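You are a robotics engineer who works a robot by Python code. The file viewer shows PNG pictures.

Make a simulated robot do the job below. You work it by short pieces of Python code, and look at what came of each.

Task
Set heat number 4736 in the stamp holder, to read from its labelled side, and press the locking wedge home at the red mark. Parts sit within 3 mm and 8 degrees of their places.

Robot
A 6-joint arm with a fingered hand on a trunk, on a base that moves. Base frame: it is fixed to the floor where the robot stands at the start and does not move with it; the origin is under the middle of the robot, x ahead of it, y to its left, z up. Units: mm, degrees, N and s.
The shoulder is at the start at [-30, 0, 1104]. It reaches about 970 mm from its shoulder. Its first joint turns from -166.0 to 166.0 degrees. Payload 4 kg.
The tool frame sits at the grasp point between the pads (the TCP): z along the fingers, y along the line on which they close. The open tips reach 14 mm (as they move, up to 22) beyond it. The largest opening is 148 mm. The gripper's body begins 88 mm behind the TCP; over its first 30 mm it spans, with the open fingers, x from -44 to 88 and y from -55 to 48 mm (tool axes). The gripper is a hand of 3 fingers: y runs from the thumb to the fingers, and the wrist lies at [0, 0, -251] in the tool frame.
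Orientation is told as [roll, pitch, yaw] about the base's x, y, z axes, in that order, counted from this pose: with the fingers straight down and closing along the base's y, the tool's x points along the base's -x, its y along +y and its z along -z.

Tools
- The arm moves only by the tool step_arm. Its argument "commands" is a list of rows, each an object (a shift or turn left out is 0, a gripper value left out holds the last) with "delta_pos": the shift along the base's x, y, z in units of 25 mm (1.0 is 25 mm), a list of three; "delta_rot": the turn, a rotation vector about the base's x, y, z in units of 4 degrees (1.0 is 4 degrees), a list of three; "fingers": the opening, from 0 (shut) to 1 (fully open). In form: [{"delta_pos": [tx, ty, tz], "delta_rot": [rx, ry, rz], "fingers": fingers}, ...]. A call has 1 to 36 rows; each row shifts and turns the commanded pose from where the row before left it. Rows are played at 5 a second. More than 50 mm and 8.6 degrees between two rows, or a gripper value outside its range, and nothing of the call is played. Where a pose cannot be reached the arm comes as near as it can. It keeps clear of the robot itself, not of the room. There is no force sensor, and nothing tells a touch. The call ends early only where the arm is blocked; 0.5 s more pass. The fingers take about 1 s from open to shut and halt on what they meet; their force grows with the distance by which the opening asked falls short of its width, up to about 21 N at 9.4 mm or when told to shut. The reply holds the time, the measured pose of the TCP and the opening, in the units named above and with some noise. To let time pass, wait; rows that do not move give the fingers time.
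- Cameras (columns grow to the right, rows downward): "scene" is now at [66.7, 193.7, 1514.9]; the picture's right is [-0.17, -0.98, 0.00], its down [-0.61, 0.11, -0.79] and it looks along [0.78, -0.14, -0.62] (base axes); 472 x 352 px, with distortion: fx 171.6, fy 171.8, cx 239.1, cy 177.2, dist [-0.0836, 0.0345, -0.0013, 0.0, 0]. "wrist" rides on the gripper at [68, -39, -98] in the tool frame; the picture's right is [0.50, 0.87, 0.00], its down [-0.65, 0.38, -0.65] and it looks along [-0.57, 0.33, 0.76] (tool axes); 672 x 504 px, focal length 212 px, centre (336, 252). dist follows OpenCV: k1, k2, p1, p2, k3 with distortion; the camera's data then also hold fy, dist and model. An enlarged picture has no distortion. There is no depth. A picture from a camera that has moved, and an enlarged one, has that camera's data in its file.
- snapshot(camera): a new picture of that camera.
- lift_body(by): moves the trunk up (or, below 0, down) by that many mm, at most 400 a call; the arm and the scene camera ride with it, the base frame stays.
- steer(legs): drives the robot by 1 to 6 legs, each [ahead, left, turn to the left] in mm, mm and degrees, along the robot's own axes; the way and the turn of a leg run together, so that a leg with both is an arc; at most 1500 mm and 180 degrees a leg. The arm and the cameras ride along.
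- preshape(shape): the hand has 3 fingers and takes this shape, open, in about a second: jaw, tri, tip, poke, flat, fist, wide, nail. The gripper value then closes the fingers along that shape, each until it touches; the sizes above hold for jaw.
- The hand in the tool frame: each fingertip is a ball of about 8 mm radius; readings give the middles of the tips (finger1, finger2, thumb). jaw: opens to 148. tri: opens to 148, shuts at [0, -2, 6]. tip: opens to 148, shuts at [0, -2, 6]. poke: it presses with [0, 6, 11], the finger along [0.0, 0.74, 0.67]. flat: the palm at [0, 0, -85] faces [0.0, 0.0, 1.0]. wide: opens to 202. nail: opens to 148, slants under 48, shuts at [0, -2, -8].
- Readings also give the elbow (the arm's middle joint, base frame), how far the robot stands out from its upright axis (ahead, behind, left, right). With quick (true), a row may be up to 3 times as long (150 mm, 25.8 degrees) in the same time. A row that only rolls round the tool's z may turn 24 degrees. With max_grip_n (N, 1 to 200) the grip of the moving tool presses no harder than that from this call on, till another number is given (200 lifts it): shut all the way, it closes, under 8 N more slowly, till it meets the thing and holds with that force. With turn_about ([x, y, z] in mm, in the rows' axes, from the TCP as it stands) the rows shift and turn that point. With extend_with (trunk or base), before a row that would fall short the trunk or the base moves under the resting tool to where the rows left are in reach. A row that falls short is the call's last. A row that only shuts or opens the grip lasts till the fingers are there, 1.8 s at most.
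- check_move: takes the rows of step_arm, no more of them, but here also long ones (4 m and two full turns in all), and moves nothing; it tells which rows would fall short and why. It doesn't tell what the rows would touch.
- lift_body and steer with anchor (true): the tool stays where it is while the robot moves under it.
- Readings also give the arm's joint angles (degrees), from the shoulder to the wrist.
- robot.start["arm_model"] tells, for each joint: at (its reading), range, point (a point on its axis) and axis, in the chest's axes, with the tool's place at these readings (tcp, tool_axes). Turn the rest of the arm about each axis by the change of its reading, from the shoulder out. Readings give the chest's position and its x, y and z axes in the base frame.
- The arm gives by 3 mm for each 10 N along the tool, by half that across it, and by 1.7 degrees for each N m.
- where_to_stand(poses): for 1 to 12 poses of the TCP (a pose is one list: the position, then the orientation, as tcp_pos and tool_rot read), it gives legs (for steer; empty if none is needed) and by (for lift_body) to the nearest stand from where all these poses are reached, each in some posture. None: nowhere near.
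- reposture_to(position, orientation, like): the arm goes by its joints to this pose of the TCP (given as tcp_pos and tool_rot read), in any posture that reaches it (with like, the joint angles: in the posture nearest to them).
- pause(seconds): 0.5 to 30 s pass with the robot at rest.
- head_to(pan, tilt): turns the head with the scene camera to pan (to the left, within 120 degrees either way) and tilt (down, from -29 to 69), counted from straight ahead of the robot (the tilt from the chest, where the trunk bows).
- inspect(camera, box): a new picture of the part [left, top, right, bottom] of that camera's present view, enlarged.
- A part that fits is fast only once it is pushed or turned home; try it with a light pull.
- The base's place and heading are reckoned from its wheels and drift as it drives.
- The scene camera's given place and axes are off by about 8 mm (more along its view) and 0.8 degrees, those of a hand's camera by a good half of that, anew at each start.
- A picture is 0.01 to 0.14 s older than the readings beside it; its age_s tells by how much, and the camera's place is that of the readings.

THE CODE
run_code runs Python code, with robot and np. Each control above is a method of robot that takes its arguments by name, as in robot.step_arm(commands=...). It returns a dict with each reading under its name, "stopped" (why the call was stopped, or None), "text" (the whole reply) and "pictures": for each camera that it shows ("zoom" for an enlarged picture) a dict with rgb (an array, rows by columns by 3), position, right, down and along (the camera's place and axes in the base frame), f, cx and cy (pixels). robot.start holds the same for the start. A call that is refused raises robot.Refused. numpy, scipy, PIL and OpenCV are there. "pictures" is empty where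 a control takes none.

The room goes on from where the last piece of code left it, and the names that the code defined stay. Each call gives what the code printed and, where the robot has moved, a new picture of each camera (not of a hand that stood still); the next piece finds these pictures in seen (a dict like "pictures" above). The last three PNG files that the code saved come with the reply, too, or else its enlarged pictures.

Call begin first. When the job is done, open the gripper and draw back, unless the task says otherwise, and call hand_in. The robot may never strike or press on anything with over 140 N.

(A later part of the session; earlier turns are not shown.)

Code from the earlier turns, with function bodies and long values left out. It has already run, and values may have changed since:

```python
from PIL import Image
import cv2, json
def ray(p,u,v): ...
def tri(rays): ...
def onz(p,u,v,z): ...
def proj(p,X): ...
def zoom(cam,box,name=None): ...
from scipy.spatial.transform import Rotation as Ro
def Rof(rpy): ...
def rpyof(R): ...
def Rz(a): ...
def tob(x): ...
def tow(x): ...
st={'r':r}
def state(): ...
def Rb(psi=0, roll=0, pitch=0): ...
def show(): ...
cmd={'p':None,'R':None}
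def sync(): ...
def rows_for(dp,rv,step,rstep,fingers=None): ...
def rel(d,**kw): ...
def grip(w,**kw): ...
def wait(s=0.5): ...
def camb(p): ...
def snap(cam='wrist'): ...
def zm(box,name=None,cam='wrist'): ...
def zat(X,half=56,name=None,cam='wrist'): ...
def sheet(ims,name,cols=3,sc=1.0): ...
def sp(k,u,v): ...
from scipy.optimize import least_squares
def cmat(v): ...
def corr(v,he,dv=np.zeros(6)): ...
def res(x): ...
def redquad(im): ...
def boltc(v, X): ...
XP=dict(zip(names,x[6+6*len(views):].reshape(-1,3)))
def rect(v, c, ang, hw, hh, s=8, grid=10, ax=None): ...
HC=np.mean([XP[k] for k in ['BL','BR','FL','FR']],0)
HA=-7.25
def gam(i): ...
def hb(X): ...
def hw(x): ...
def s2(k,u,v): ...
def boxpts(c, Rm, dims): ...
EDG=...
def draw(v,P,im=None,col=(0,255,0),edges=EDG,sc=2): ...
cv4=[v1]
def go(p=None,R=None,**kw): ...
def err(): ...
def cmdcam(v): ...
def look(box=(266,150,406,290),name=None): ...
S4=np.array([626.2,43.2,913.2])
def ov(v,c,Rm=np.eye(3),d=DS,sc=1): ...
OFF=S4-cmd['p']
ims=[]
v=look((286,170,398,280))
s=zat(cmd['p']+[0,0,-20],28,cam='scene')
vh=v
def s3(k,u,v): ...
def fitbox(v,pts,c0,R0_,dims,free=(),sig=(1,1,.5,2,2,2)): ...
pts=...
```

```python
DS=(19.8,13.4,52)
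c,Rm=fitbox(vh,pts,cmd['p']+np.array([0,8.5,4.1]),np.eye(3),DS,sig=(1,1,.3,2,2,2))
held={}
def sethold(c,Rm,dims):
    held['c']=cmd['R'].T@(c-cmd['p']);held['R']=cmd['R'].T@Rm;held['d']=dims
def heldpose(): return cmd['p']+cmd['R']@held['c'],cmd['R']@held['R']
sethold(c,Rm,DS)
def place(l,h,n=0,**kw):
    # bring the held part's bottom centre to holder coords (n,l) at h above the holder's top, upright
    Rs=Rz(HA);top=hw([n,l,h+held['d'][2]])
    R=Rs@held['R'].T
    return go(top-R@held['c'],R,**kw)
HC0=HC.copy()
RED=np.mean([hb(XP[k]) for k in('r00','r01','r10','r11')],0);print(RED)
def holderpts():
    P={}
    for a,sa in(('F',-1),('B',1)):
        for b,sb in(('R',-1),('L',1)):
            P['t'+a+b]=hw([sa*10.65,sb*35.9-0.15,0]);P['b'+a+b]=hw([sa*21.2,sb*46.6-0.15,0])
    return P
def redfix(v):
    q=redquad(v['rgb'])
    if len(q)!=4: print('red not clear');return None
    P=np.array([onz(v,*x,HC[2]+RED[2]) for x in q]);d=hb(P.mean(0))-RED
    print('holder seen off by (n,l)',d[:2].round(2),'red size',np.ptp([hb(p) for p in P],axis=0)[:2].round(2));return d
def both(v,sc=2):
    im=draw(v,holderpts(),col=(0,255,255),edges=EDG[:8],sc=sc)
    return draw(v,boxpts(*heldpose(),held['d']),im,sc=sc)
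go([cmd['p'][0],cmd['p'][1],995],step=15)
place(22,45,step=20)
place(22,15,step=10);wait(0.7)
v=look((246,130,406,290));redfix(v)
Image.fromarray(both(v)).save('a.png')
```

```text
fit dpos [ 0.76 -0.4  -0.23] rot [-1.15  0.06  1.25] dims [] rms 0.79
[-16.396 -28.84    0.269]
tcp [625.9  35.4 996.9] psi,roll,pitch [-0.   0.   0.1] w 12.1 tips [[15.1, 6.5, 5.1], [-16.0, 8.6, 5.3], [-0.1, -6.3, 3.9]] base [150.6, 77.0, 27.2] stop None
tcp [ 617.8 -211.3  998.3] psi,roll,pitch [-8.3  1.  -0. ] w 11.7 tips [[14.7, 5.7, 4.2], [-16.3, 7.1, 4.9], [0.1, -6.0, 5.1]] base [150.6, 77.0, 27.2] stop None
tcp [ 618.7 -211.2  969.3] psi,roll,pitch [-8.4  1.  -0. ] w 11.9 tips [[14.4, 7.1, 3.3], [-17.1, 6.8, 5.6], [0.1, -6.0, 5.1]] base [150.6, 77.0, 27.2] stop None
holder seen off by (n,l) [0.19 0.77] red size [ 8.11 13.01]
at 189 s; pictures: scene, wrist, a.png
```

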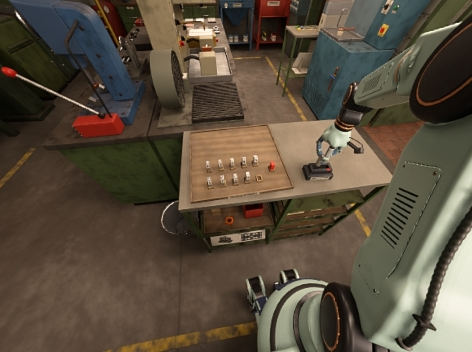

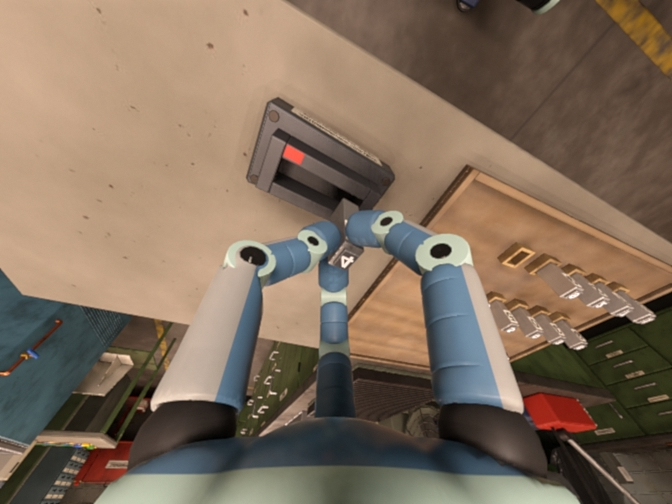

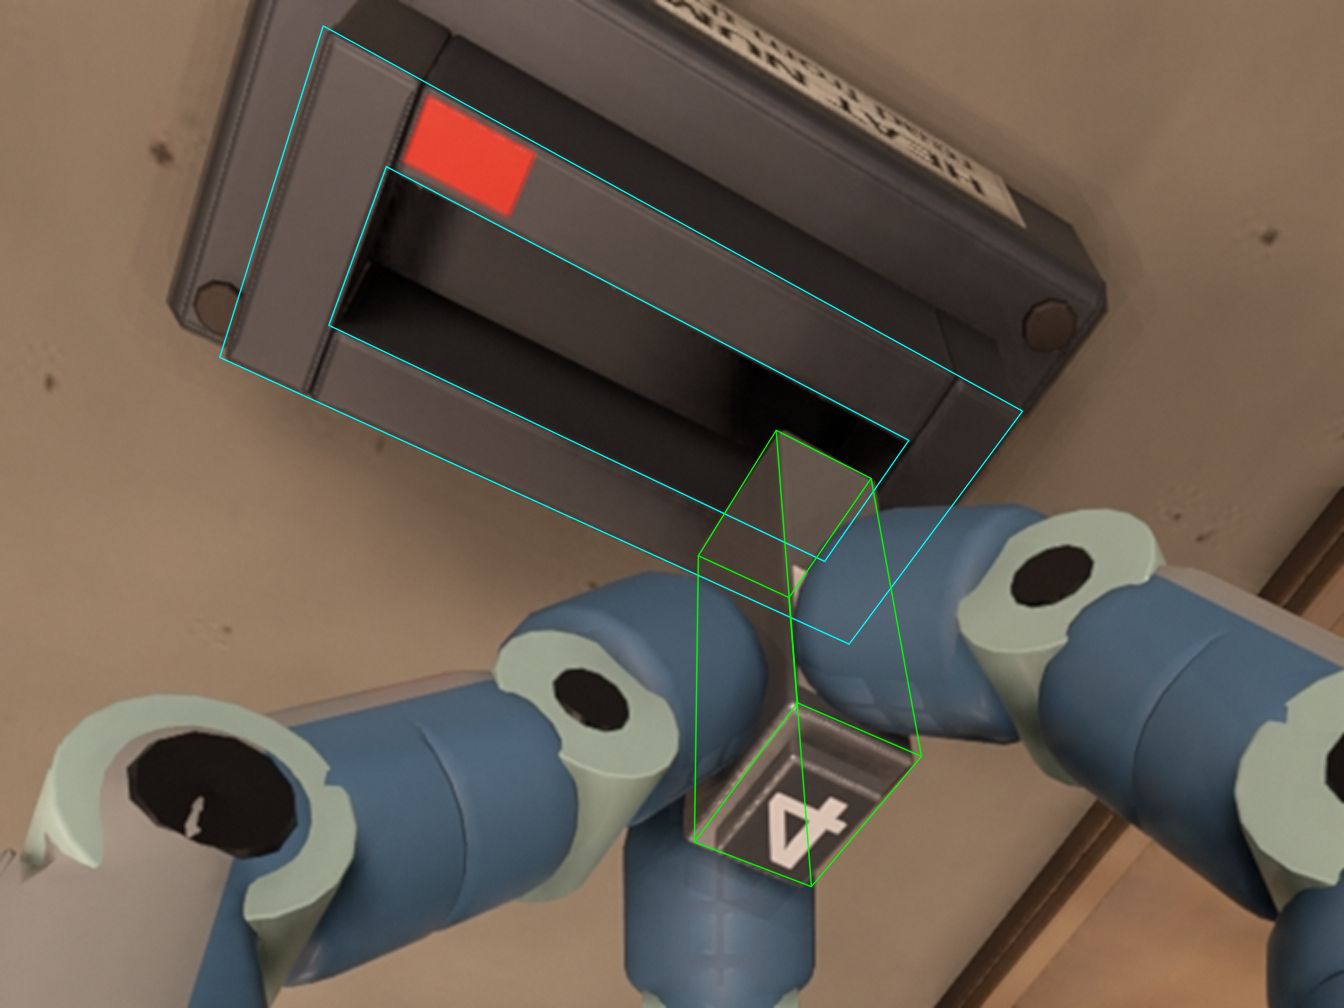

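```python
HC=hw([0.15,0.75,0])
place(22,2,step=5);wait(0.7)
v=look((246,130,406,290));redfix(v)
v2=look((292,175,404,279))
def crop(v,u0,v0,w,h,s):
    q=dict(v);q['rgb']=cv2.resize(v['rgb'][v0:v0+h,u0:u0+w],None,fx=s,fy=s,interpolation=cv2.INTER_CUBIC);q['f']=v['f']*s;q['cx']=(v['cx']-u0)*s;q['cy']=(v['cy']-v0)*s;return q
def pair(v,name='a.png',u0=170,v0=30,w=280,h=460,s=2.5):
    q=crop(v,u0,v0,w,h,s);q['rgb']=gam(q['rgb'])
    sheet([q['rgb'],both(q,1)],name,2);return q
q=pair(v2)
```

```text
tcp [ 619.3 -210.8  955. ] psi,roll,pitch [-8.4  1.   0.1] w 12.0 tips [[15.5, 4.7, 4.4], [-15.2, 8.8, 5.0], [0.1, -6.0, 5.1]] base [150.6, 77.0, 27.2] stop None
holder seen off by (n,l) [ 0.04 -0.14] red size [ 8.12 13.02]
at 190 s; pictures: scene, wrist, a.png
```

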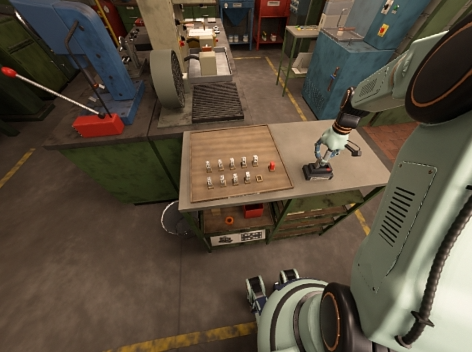

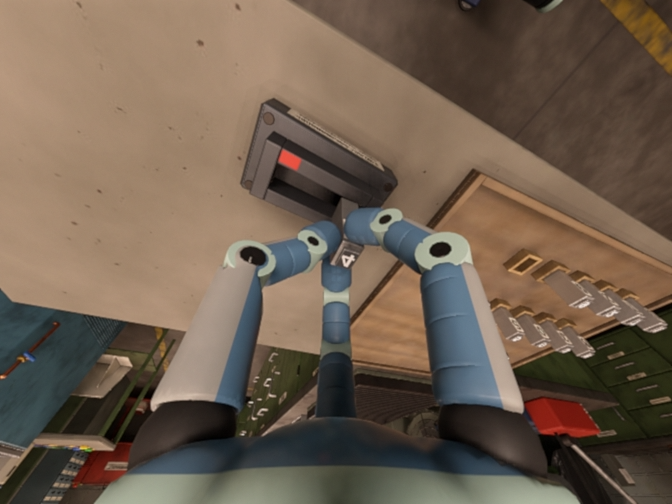

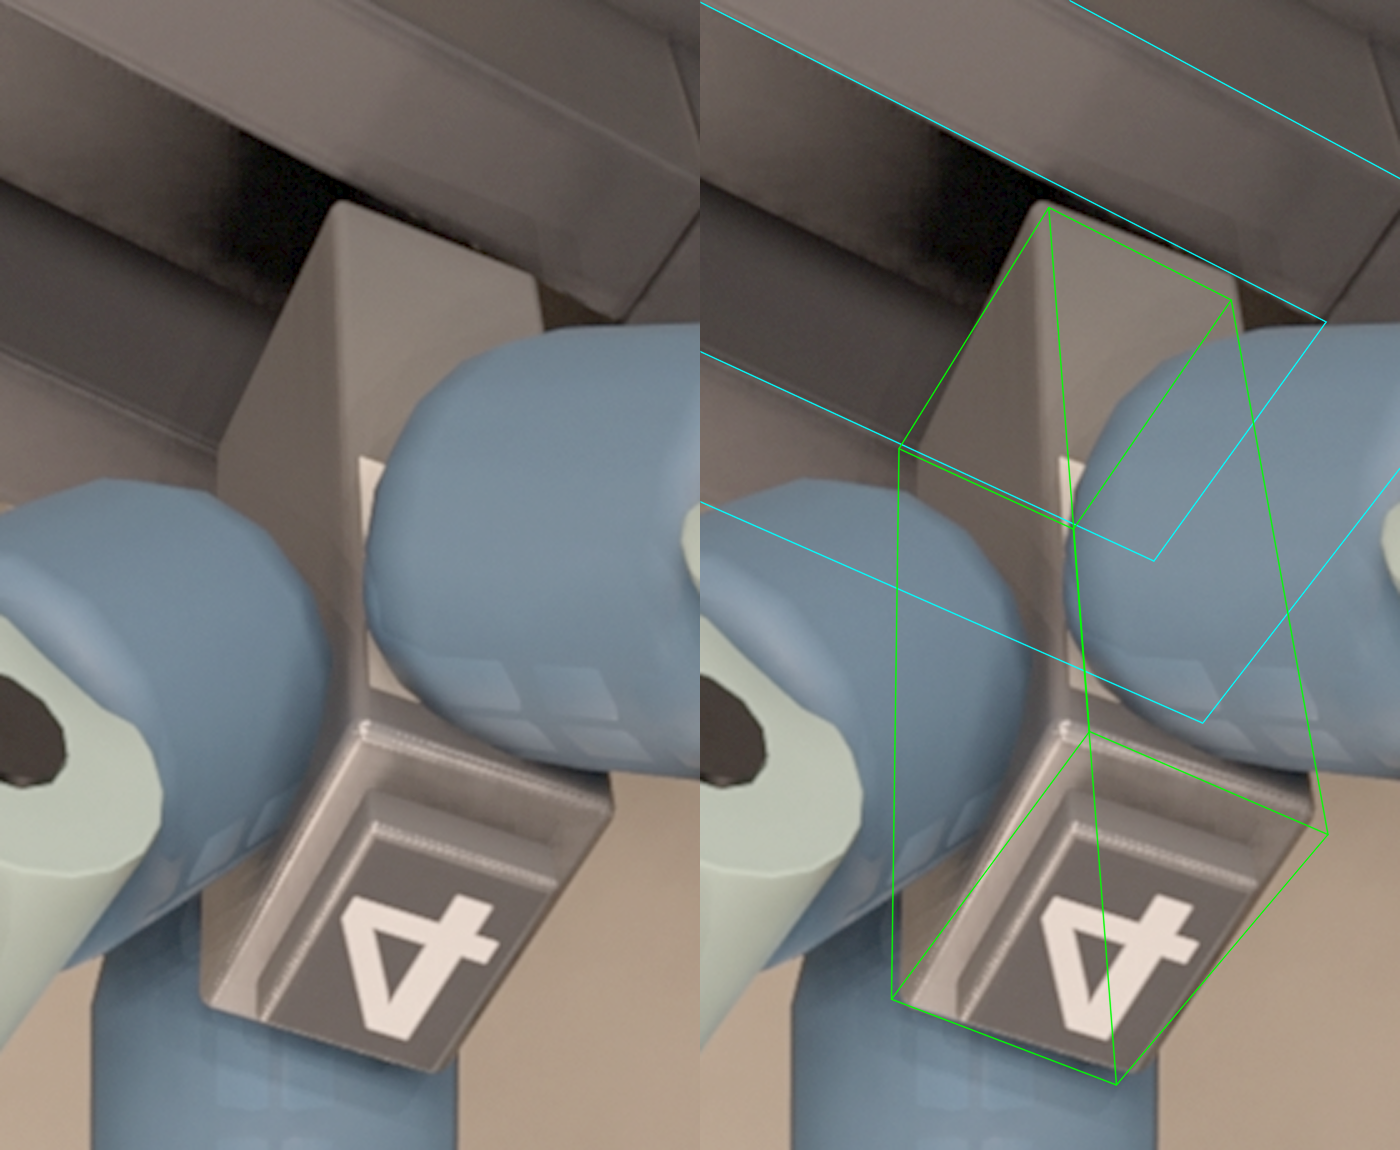

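```python
def refit(q,pts,sig=(1.5,1.5,.3,3,3,8)):
    c0,R0_=heldpose()
    c,Rm=fitbox(q,{k:np.array(p)+.5 for k,p in pts.items()},c0,R0_,held['d'],sig=np.array(sig)/2.5)
    sethold(c,Rm,held['d'])
    print('bottom in holder',hb(c+Rm@[0,0,-held['d'][2]]).round(2),'rot',Ro.from_matrix(Rz(HA).T@Rm).as_rotvec(degrees=True).round(2))
refit(q,dict(bFR=(341,196),bFL=(534,272),bBR=(218,453),tFR=(364,726),tFL=(616,805),tBR=(202,1001),tBL=(437,1077)))
wait(2);show()
v2=look((292,175,404,279));q=pair(v2)
```

```text
fit dpos [-0.64 -0.32  0.07] rot [0.73 0.41 5.92] dims [] rms 2.16
bottom in holder [-1.08 22.18  2.07] rot [0.67 0.5  5.92]
tcp [ 619.3 -210.7  955.3] psi,roll,pitch [-8.4  0.9 -0. ] w 12.3 tips [[14.8, 6.3, 4.3], [-16.2, 7.7, 5.0], [0.1, -6.0, 5.1]] base [150.6, 77.0, 27.2] stop None
at 192 s; pictures: scene, wrist, a.png
```

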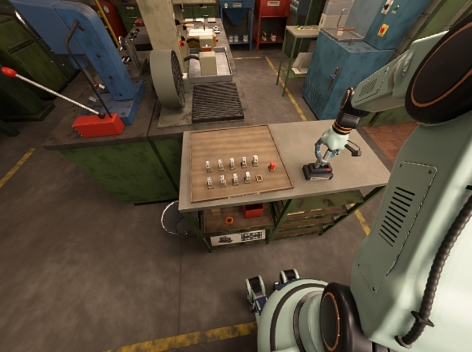

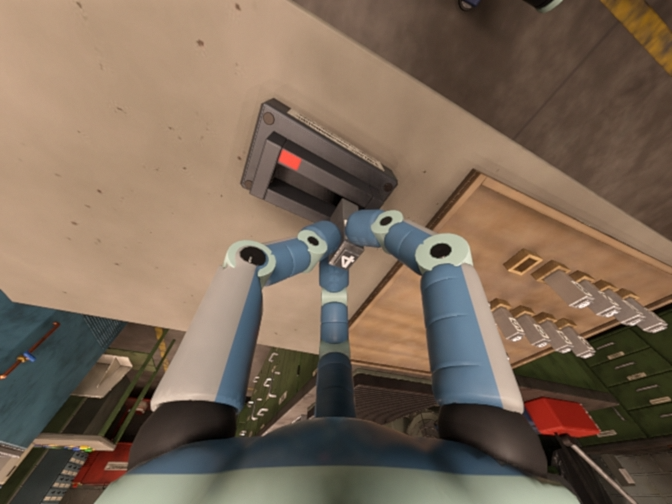

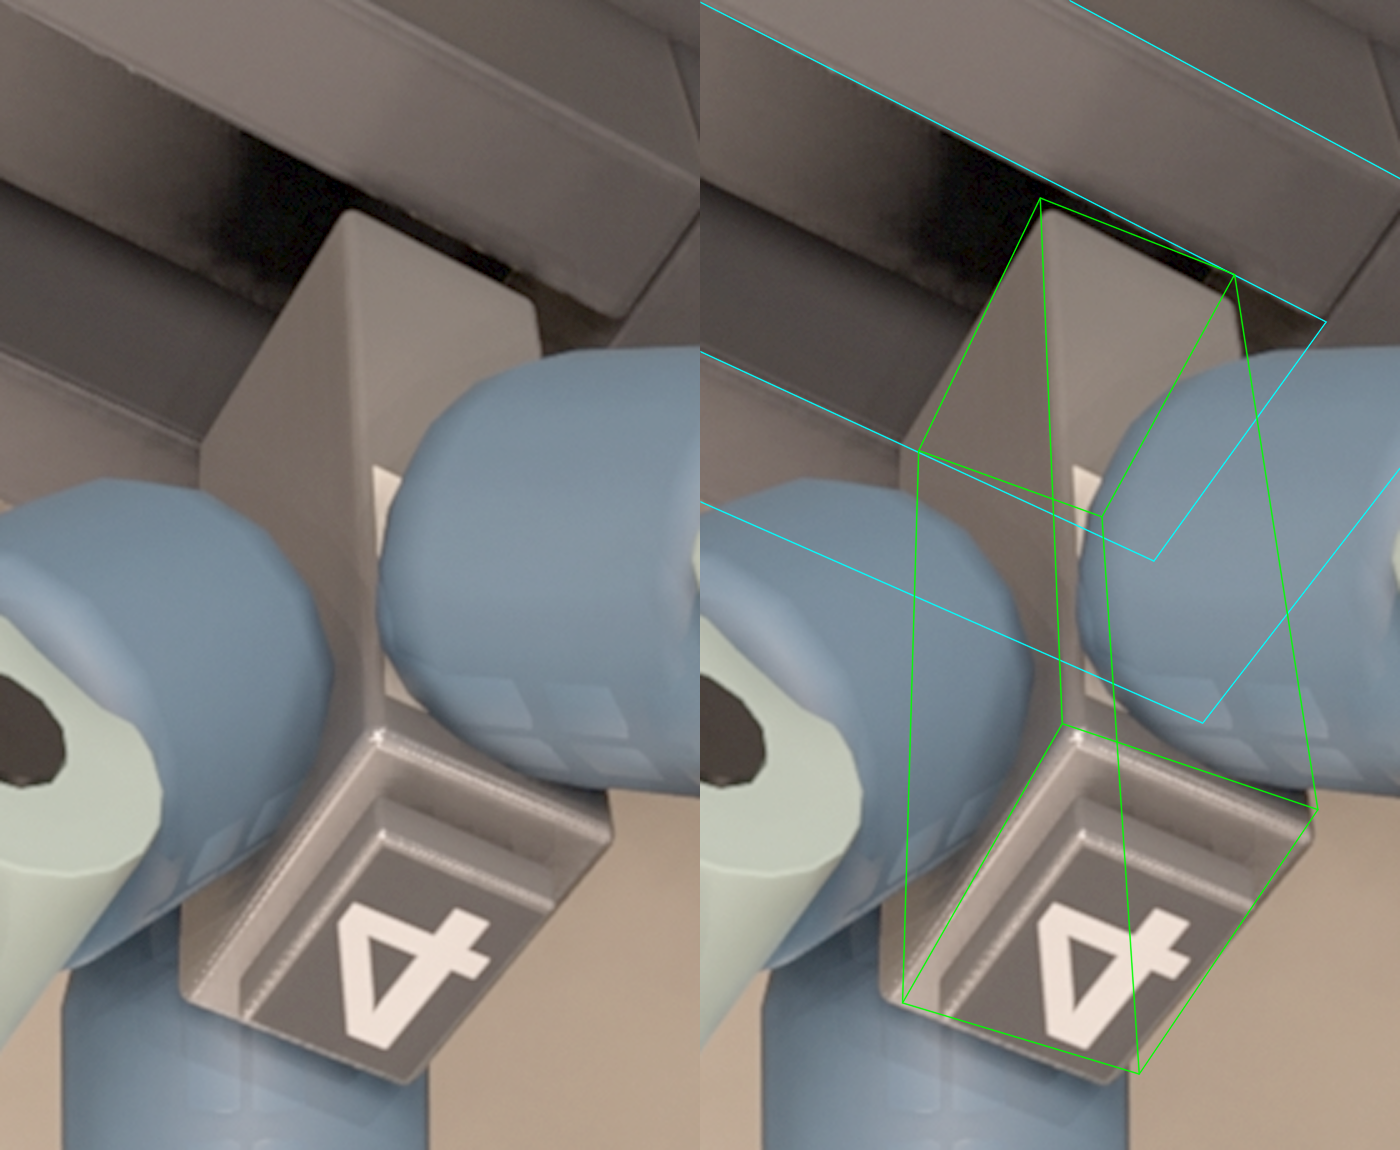

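```python
import time
def series(n=8,name='a.png'):
    ims=[]
    for i in range(n):
        wait(0.5);v=look((292,175,404,279));q=crop(v,170,30,280,460,1.2);ims.append(gam(q['rgb']))
        print(st['r']['clock'],st['r']['grip_width'],st['r']['fingertips'])
    sheet(ims,name,4)
series()
```

```text
192.8 12.3 [[14.8, 6.3, 4.3], [-16.2, 7.7, 5.0], [0.1, -6.0, 5.1]]
193.3 12.3 [[14.8, 6.3, 4.3], [-16.2, 7.7, 5.0], [0.1, -6.0, 5.1]]
193.8 12.3 [[14.8, 6.3, 4.3], [-16.2, 7.7, 5.0], [0.1, -6.0, 5.1]]
194.3 12.3 [[14.8, 6.3, 4.3], [-16.2, 7.7, 5.0], [0.1, -6.0, 5.1]]
194.8 12.3 [[14.8, 6.3, 4.3], [-16.2, 7.7, 5.0], [0.1, -6.0, 5.1]]
195.3 12.3 [[14.8, 6.3, 4.3], [-16.2, 7.7, 5.0], [0.1, -6.0, 5.1]]
195.8 12.3 [[14.8, 6.3, 4.3], [-16.2, 7.7, 5.0], [0.1, -6.0, 5.1]]
196.3 12.3 [[14.8, 6.3, 4.3], [-16.2, 7.7, 5.0], [0.1, -6.0, 5.1]]
at 196 s; pictures: scene, wrist, a.png
```

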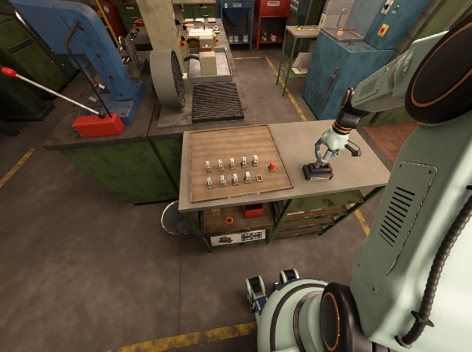

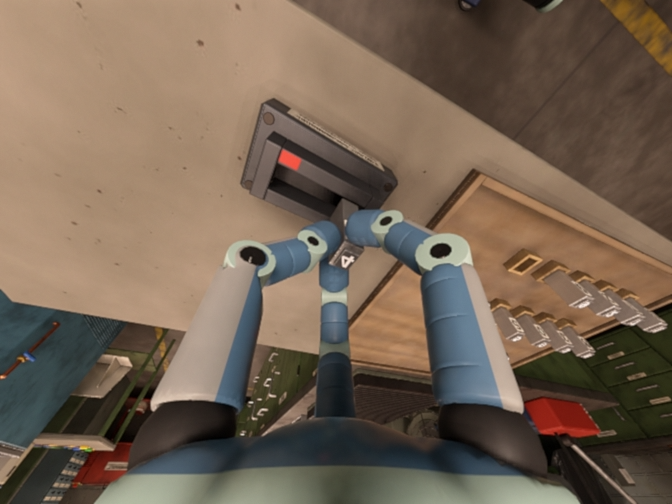

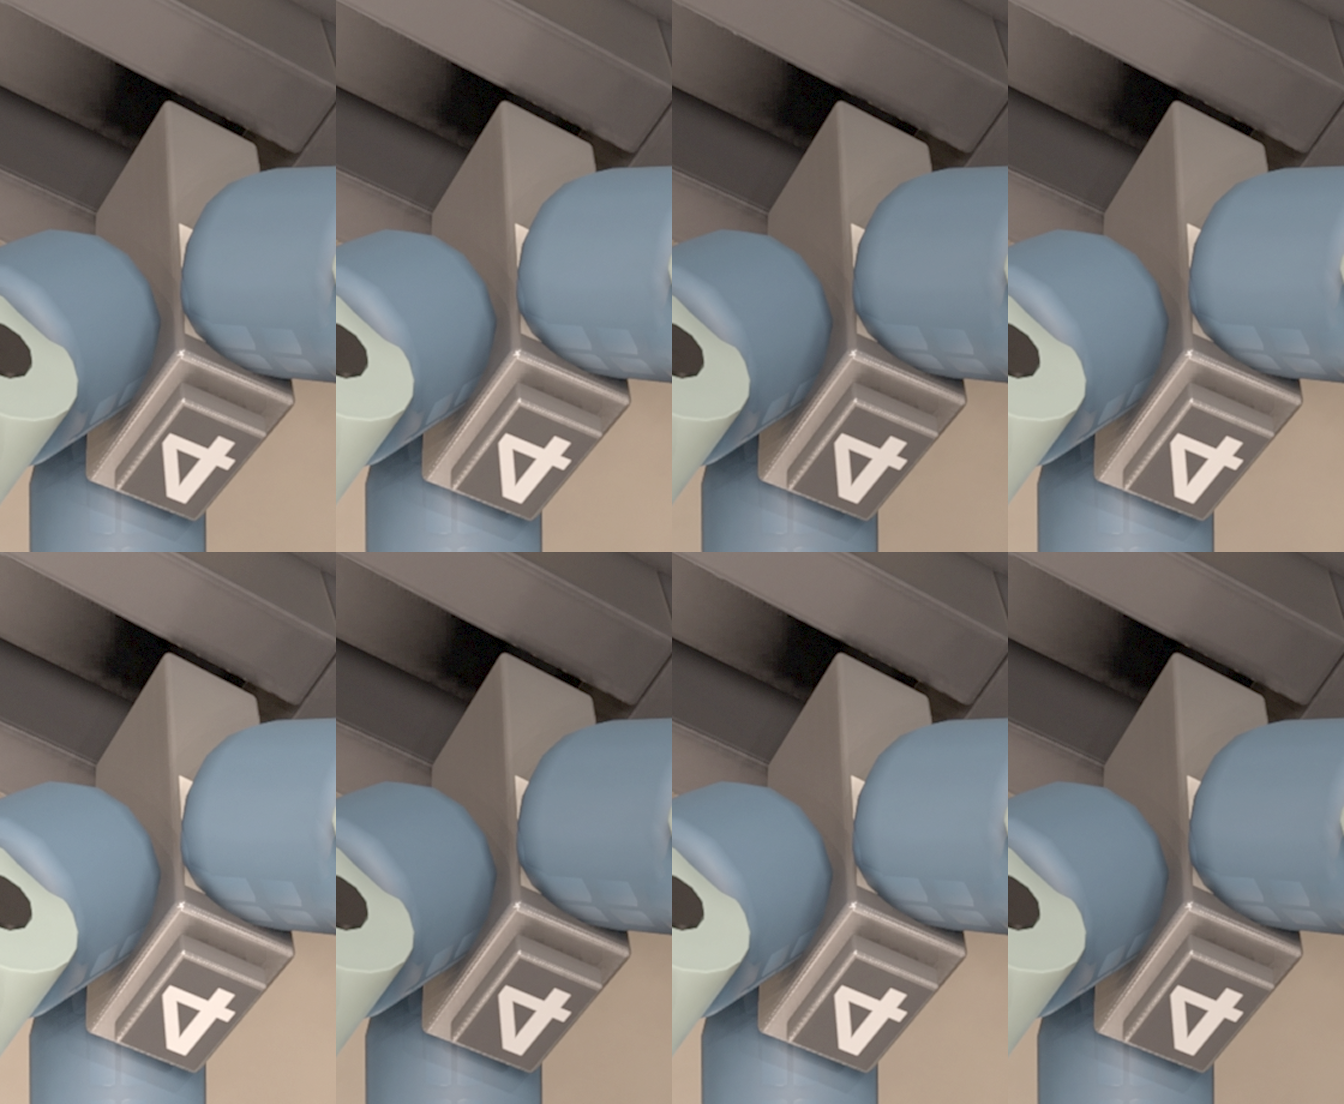

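```python
refit(q,dict(bFR=(349,206),bFL=(536,300),bBR=(199,446),tFR=(377,733),tFL=(617,836),tBR=(179,995),tBL=(407,1088)))
place(22,2);wait(0.5)
va=look((292,175,404,279))
place(22,-4,step=2);wait(0.5)
vb=look((292,175,404,279));q=pair(vb)
```

```text
fit dpos [ 0.74 -0.24  0.11] rot [-0.06 -0.04 -5.94] dims [] rms 1.47
bottom in holder [-0.21 22.03  2.19] rot [ 0.64  0.42 -0.02]
tcp [ 618.5 -210.2  955. ] psi,roll,pitch [-8.3  0.2 -0.4] w 13.0 tips [[14.8, 6.3, 4.3], [-16.0, 8.4, 5.4], [0.6, -5.8, 3.5]] base [150.6, 77.0, 27.2] stop None
tcp [ 620.2 -211.7  952.5] psi,roll,pitch [-8.4  0.4 -0.4] w 13.6 tips [[14.0, 5.9, 2.3], [-16.0, 8.4, 5.4], [0.6, -5.8, 3.5]] base [150.6, 77.0, 27.2] stop None
at 199 s; pictures: scene, wrist, a.png
```

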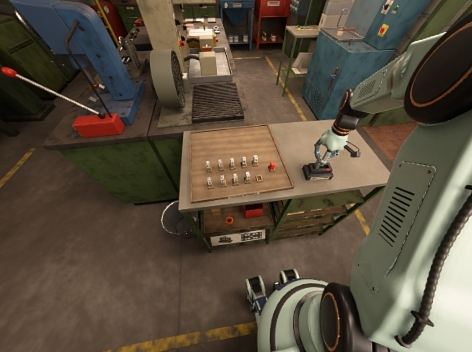

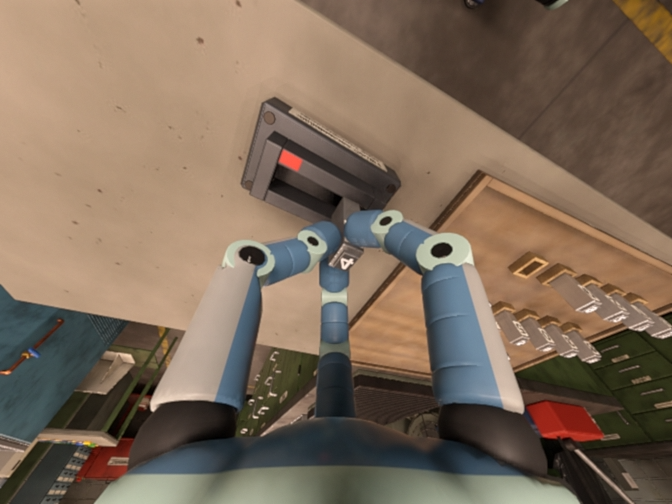

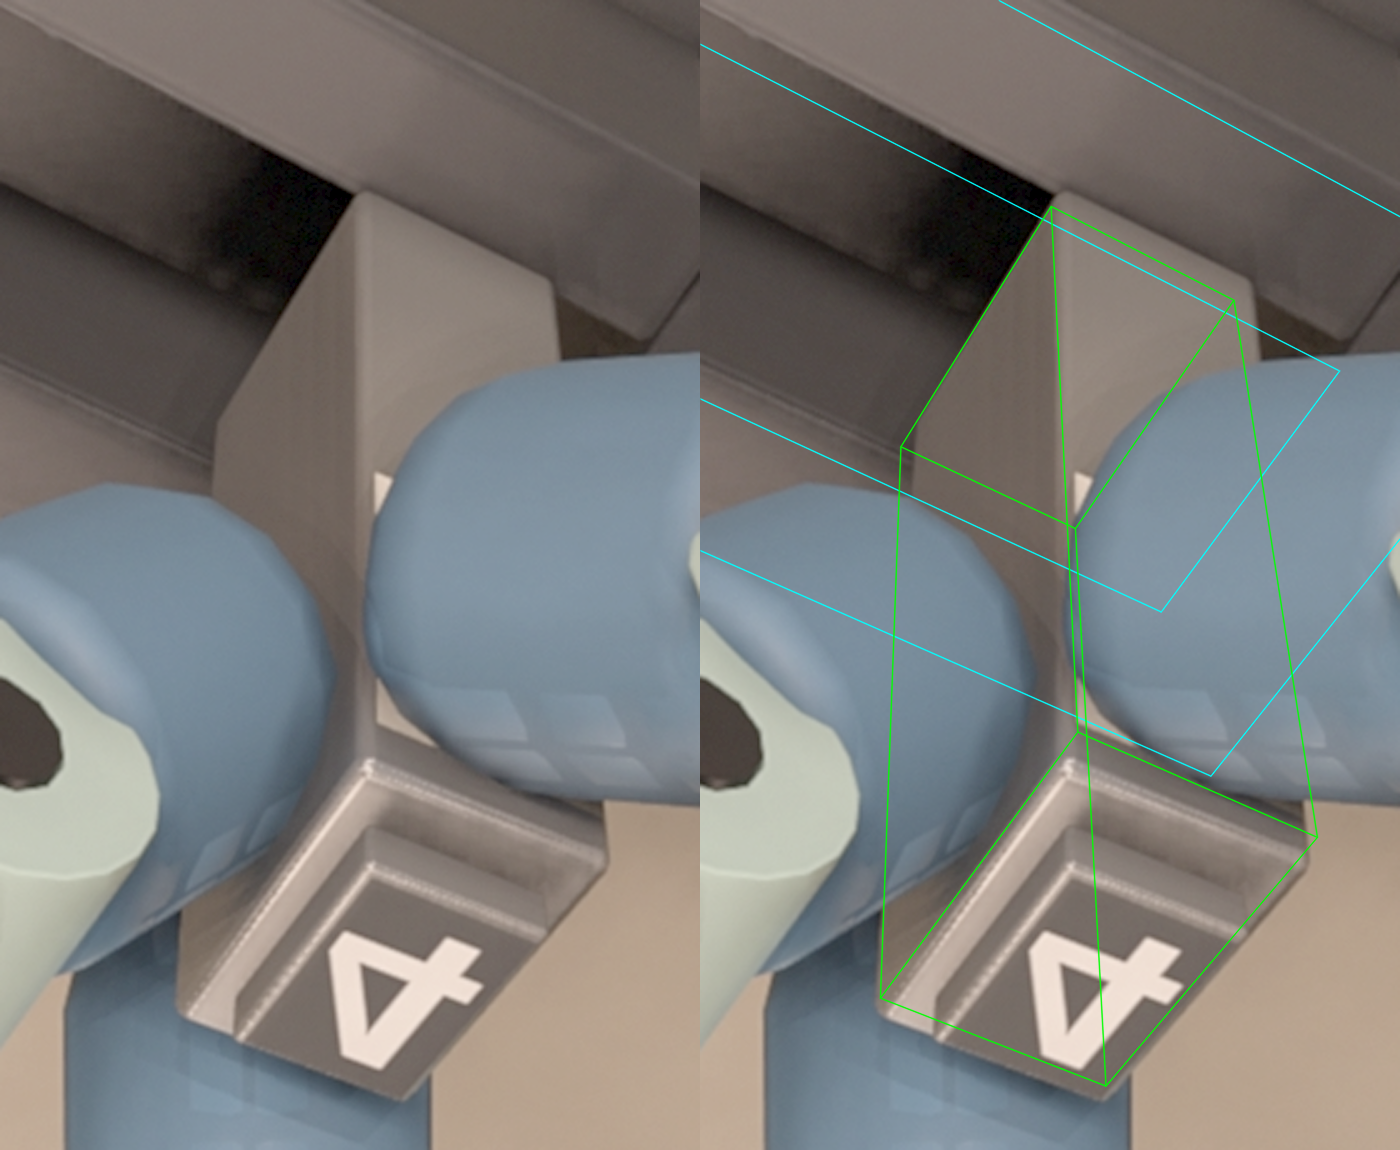

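```python
place(22,2,step=3);wait(1);show()
v=look((246,130,406,290));redfix(v)
vc=look((292,175,404,279))
qa=crop(va,170,30,280,460,2.5);qa['rgb']=gam(qa['rgb'])
q=crop(vc,170,30,280,460,2.5);q['rgb']=gam(q['rgb'])
sheet([both(qa,1),q['rgb']],'b.png',2)
q=pair(vc)
```

```text
tcp [ 617.7 -211.3  955.8] psi,roll,pitch [-8.3  0.4 -0.5] w 12.4 tips [[14.9, 5.7, 4.2], [-16.3, 6.6, 5.3], [0.5, -6.3, 5.0]] base [150.6, 77.0, 27.2] stop None
tcp [ 617.8 -211.5  955.7] psi,roll,pitch [-8.3  0.4 -0.5] w 12.4 tips [[14.9, 5.7, 4.2], [-16.3, 6.6, 5.3], [0.5, -6.3, 5.0]] base [150.6, 77.0, 27.2] stop None
holder seen off by (n,l) [0.12 0.49] red size [ 8.15 13.06]
at 201 s; pictures: scene, wrist, b.png, a.png
```

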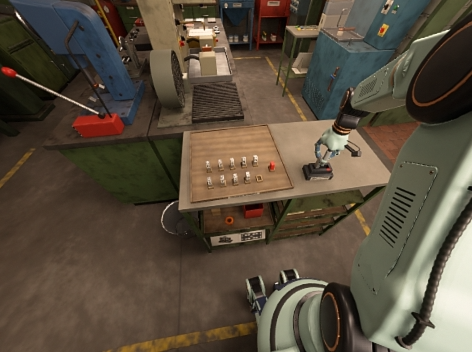

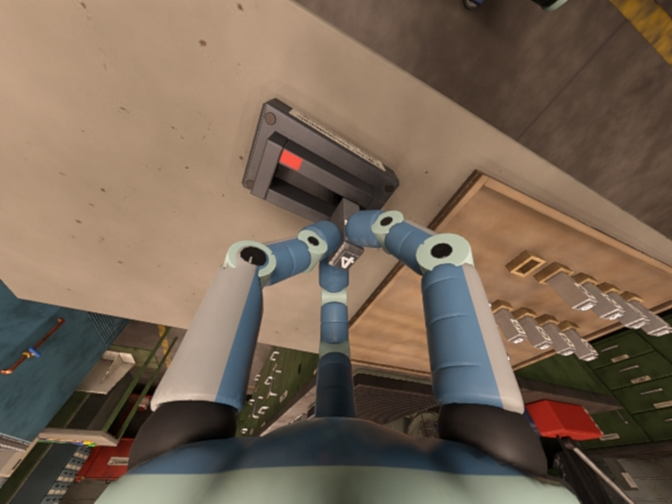

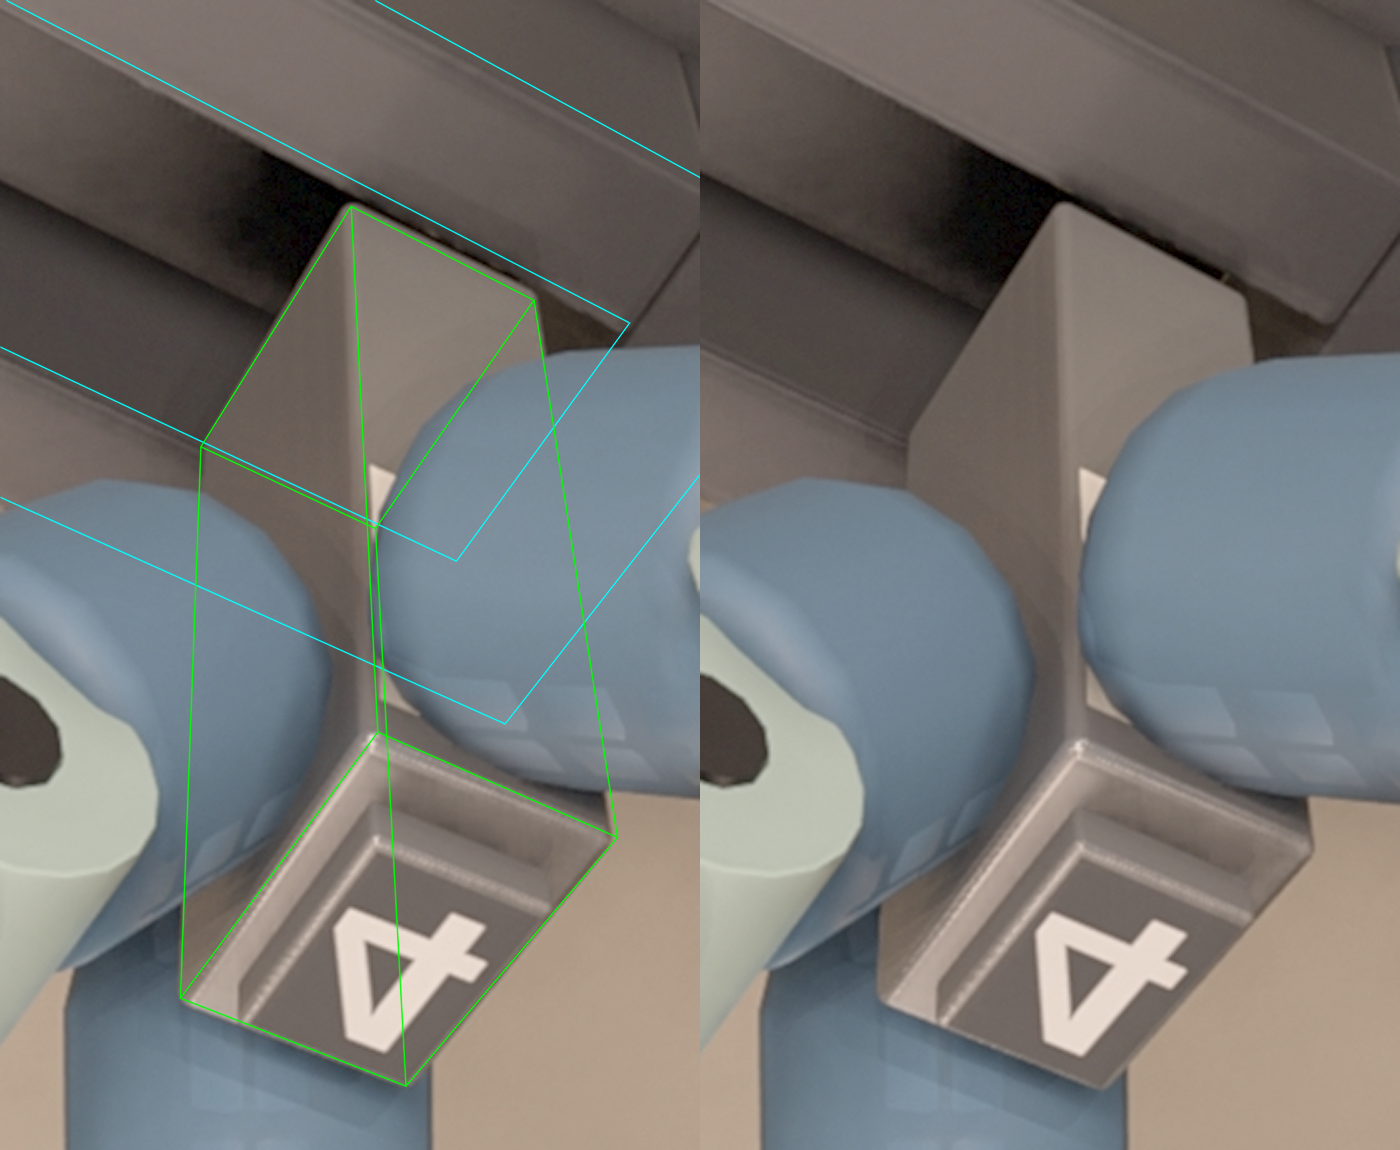

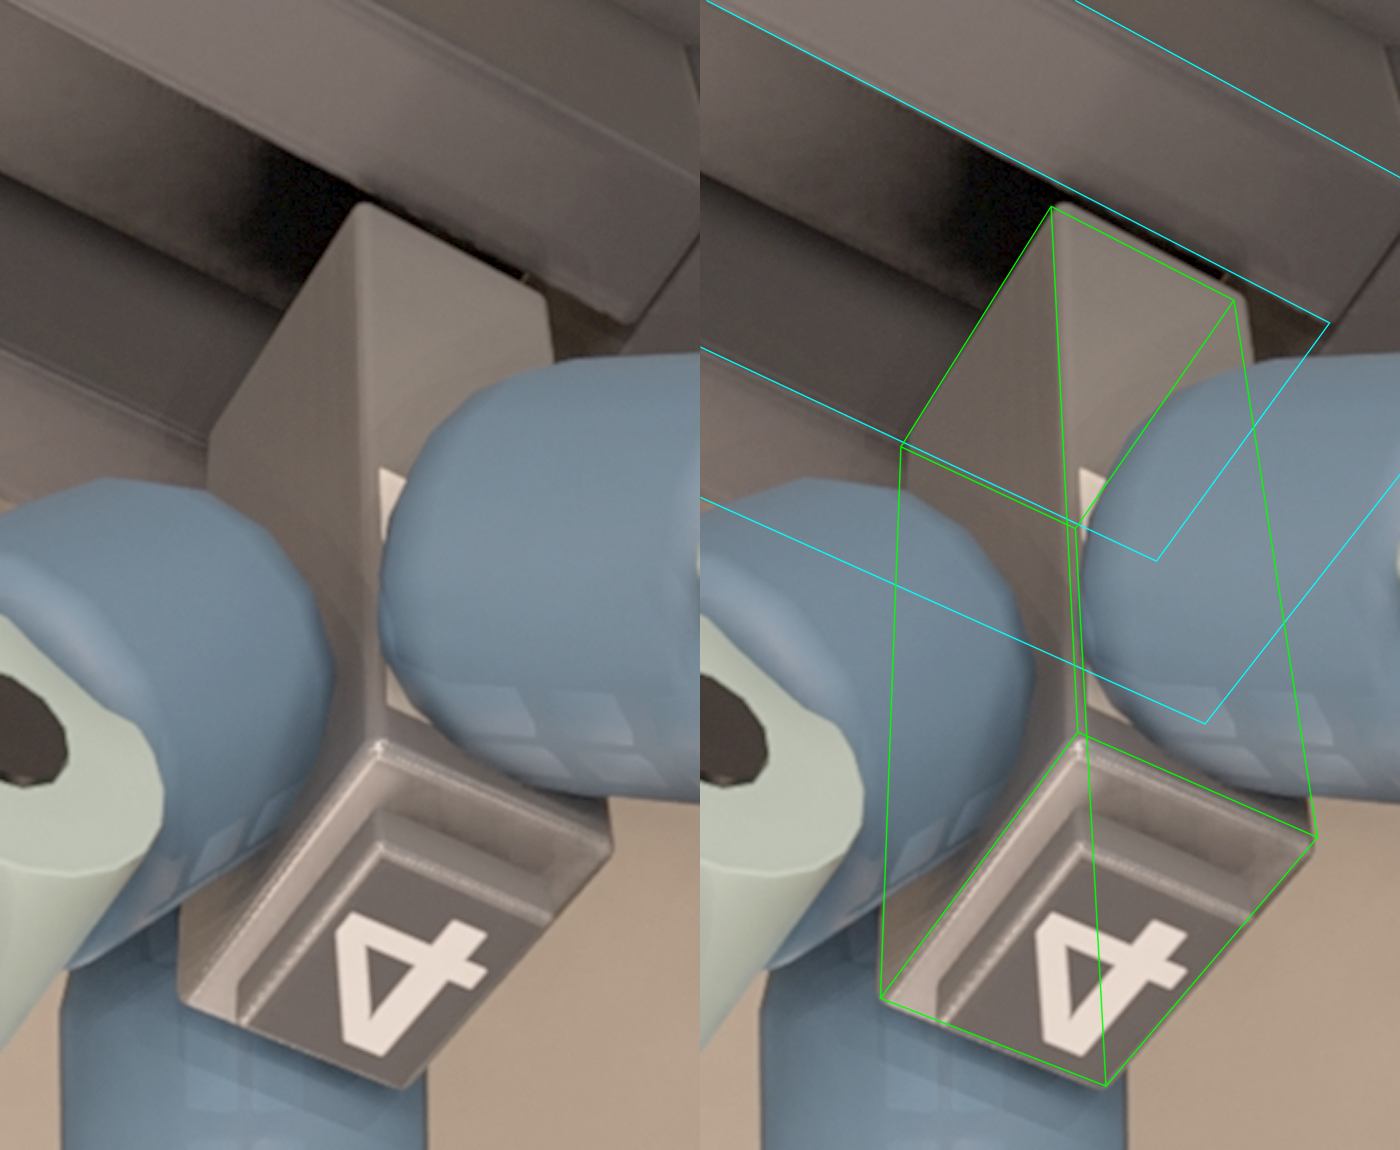

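```python
def topview(v,l,name=None):
    im=gam(rect(v,hw([0,l,0]),HA,20,16,20,5))
    for n in(-10.5,10.5): 
        y=int((16-n)*20);cv2.line(im,(0,y),(90,y),(0,255,255),1);cv2.line(im,(710,y),(800,y),(0,255,255),1)
    if name: Image.fromarray(im).save(name)
    return im
NO=0.9
place(22,1.5,NO);wait(0.7)
va=look((292,175,404,279))
place(22,-3,NO,step=1.5);wait(0.5);print(err().round(1))
vb=look((292,175,404,279))
sheet([topview(va,22),topview(vb,22)],'b.png',2)
q=pair(vb)
```

```text
tcp [ 620.  -211.1  954.9] psi,roll,pitch [-8.4  0.5 -0.4] w 12.4 tips [[14.9, 5.7, 4.2], [-16.3, 6.6, 5.3], [0.5, -6.3, 5.0]] base [150.6, 77.0, 27.2] stop None
tcp [ 620.3 -210.5  950.2] psi,roll,pitch [-8.4  0.3 -0.5] w 13.0 tips [[14.9, 5.7, 4.2], [-16.5, 6.6, 5.4], [0.3, -6.0, 4.5]] base [150.6, 77.0, 27.2] stop None
[-0.2 -0.2 -0.3 -0.1  0.1  0.1]
at 203 s; pictures: scene, wrist, b.png, a.png
```

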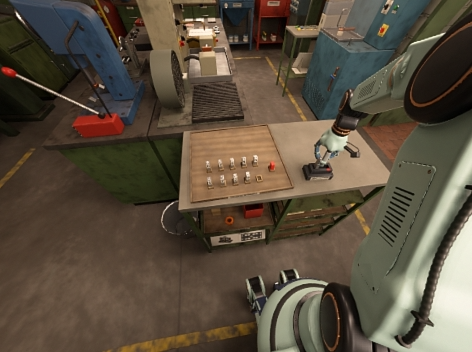

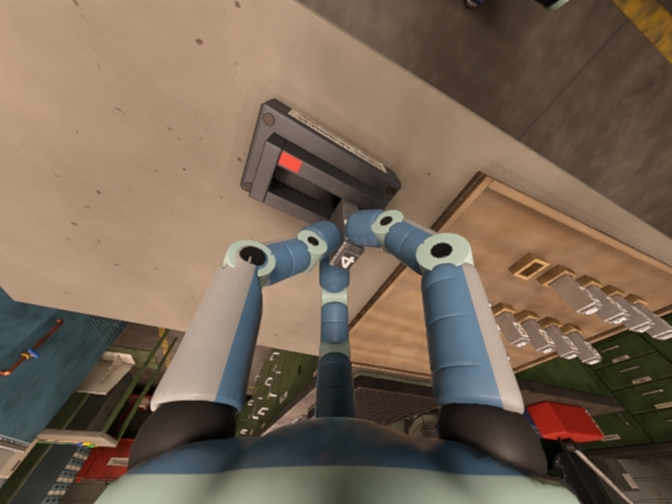

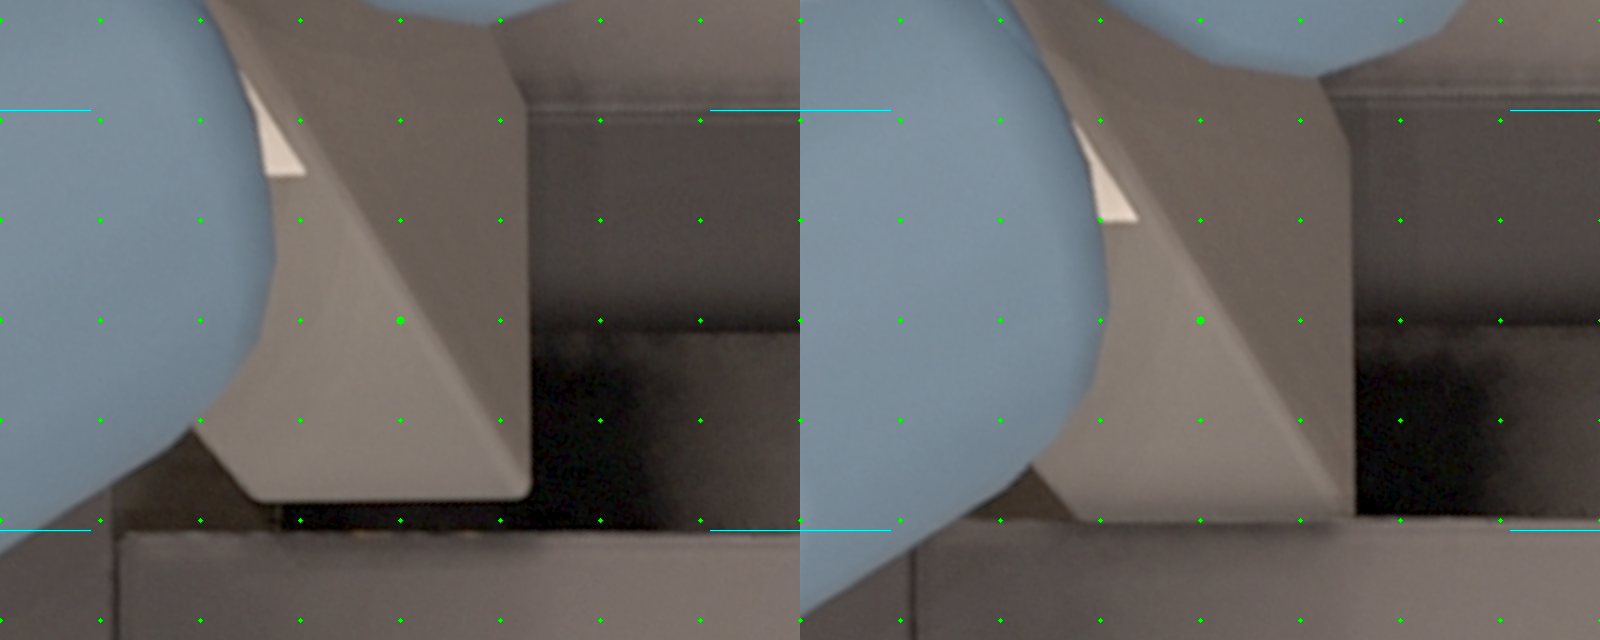

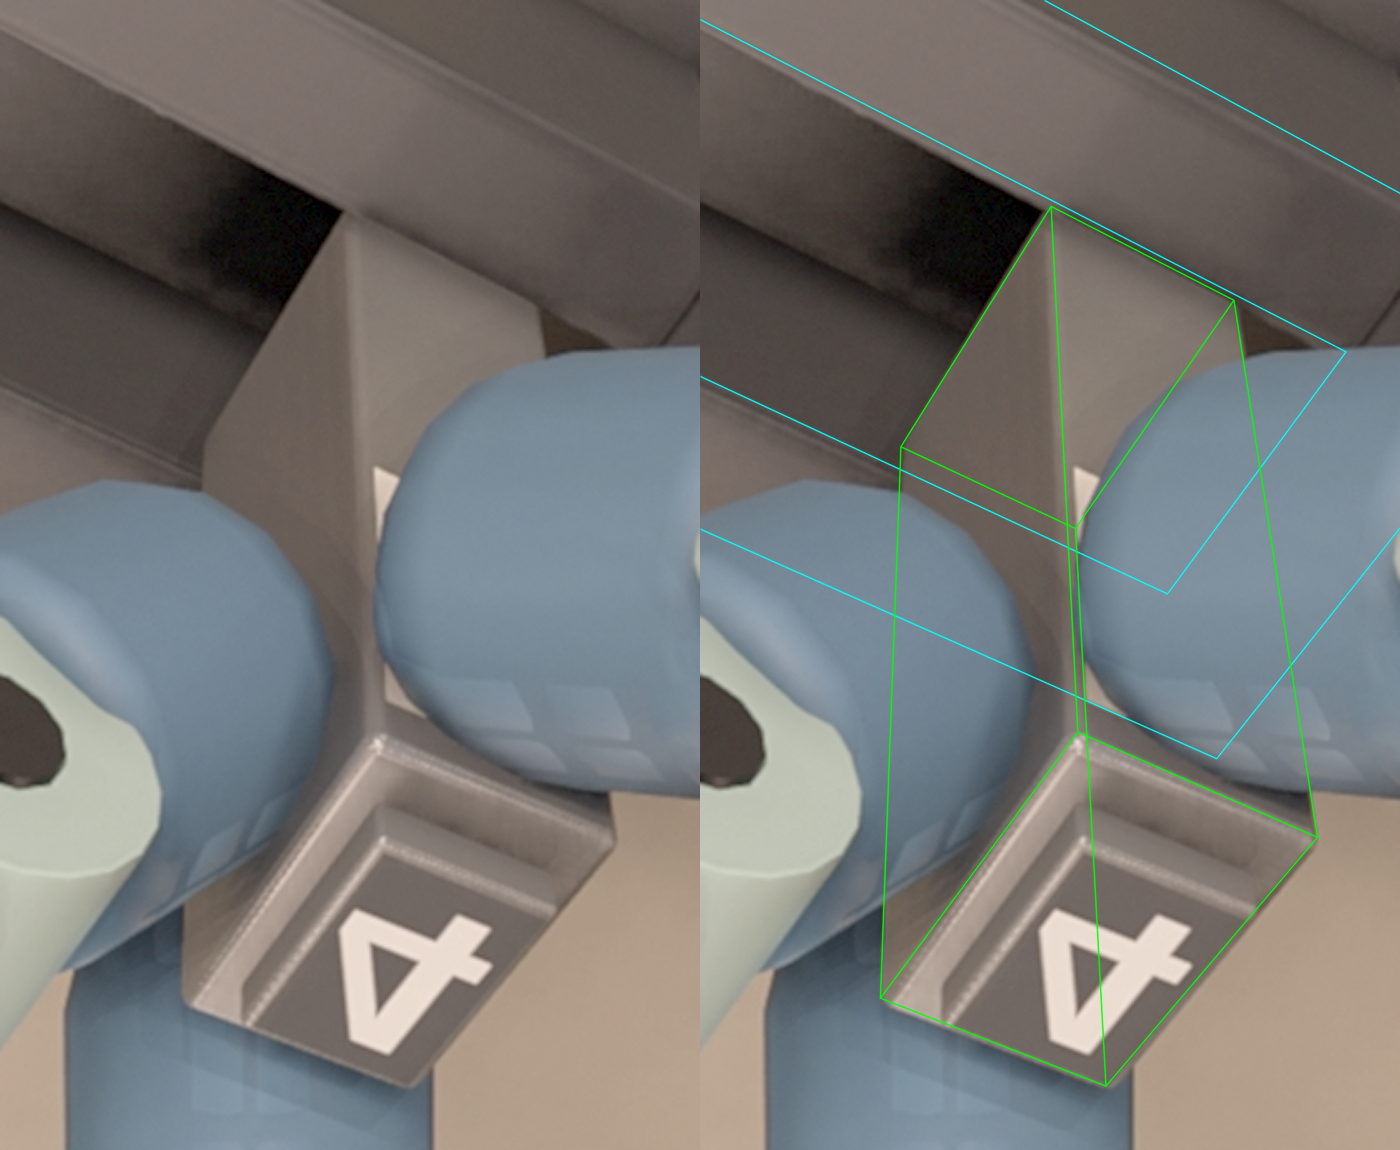

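```python
place(23,-12,NO,step=3);print(err().round(1))
place(28.2,-20,NO,step=2);wait(0.5);print(err().round(1))
va=look((292,175,404,279))
place(28.2,-23.5,NO,step=1.5);wait(0.5);print(err().round(1))
vb=look((292,175,404,279))
v=look((246,130,406,290));redfix(v)
sheet([topview(va,28.8),topview(vb,28.8)],'b.png',2)
q=pair(vb)
```

```text
tcp [ 619.8 -209.4  941.9] psi,roll,pitch [-8.4  0.3 -0.5] w 13.0 tips [[14.9, 5.7, 4.2], [-16.5, 6.6, 5.4], [0.3, -6.0, 4.5]] base [150.6, 77.0, 27.2] stop None
[-0.9  0.   0.5 -0.1  0.1  0.1]
tcp [ 620.4 -203.9  933.6] psi,roll,pitch [-8.3  0.4 -0.4] w 13.0 tips [[14.9, 5.7, 4.2], [-16.5, 6.6, 5.4], [0.3, -6.0, 4.5]] base [150.6, 77.0, 27.2] stop None
[-1.1  0.2  0.4 -0.1  0.1 -0. ]
tcp [ 620.2 -203.8  928.8] psi,roll,pitch [-8.5  0.3 -0.5] w 11.8 tips [[14.9, 5.7, 4.2], [-16.5, 6.6, 5.4], [-0.1, -5.8, 5.7]] base [150.6, 77.0, 27.2] stop None
[-1.2  0.4 -1.  -0.1  0.1 -0. ]
holder seen off by (n,l) [-0.16 -0.09] red size [ 8.13 13.02]
at 208 s; pictures: scene, wrist, b.png, a.png
```

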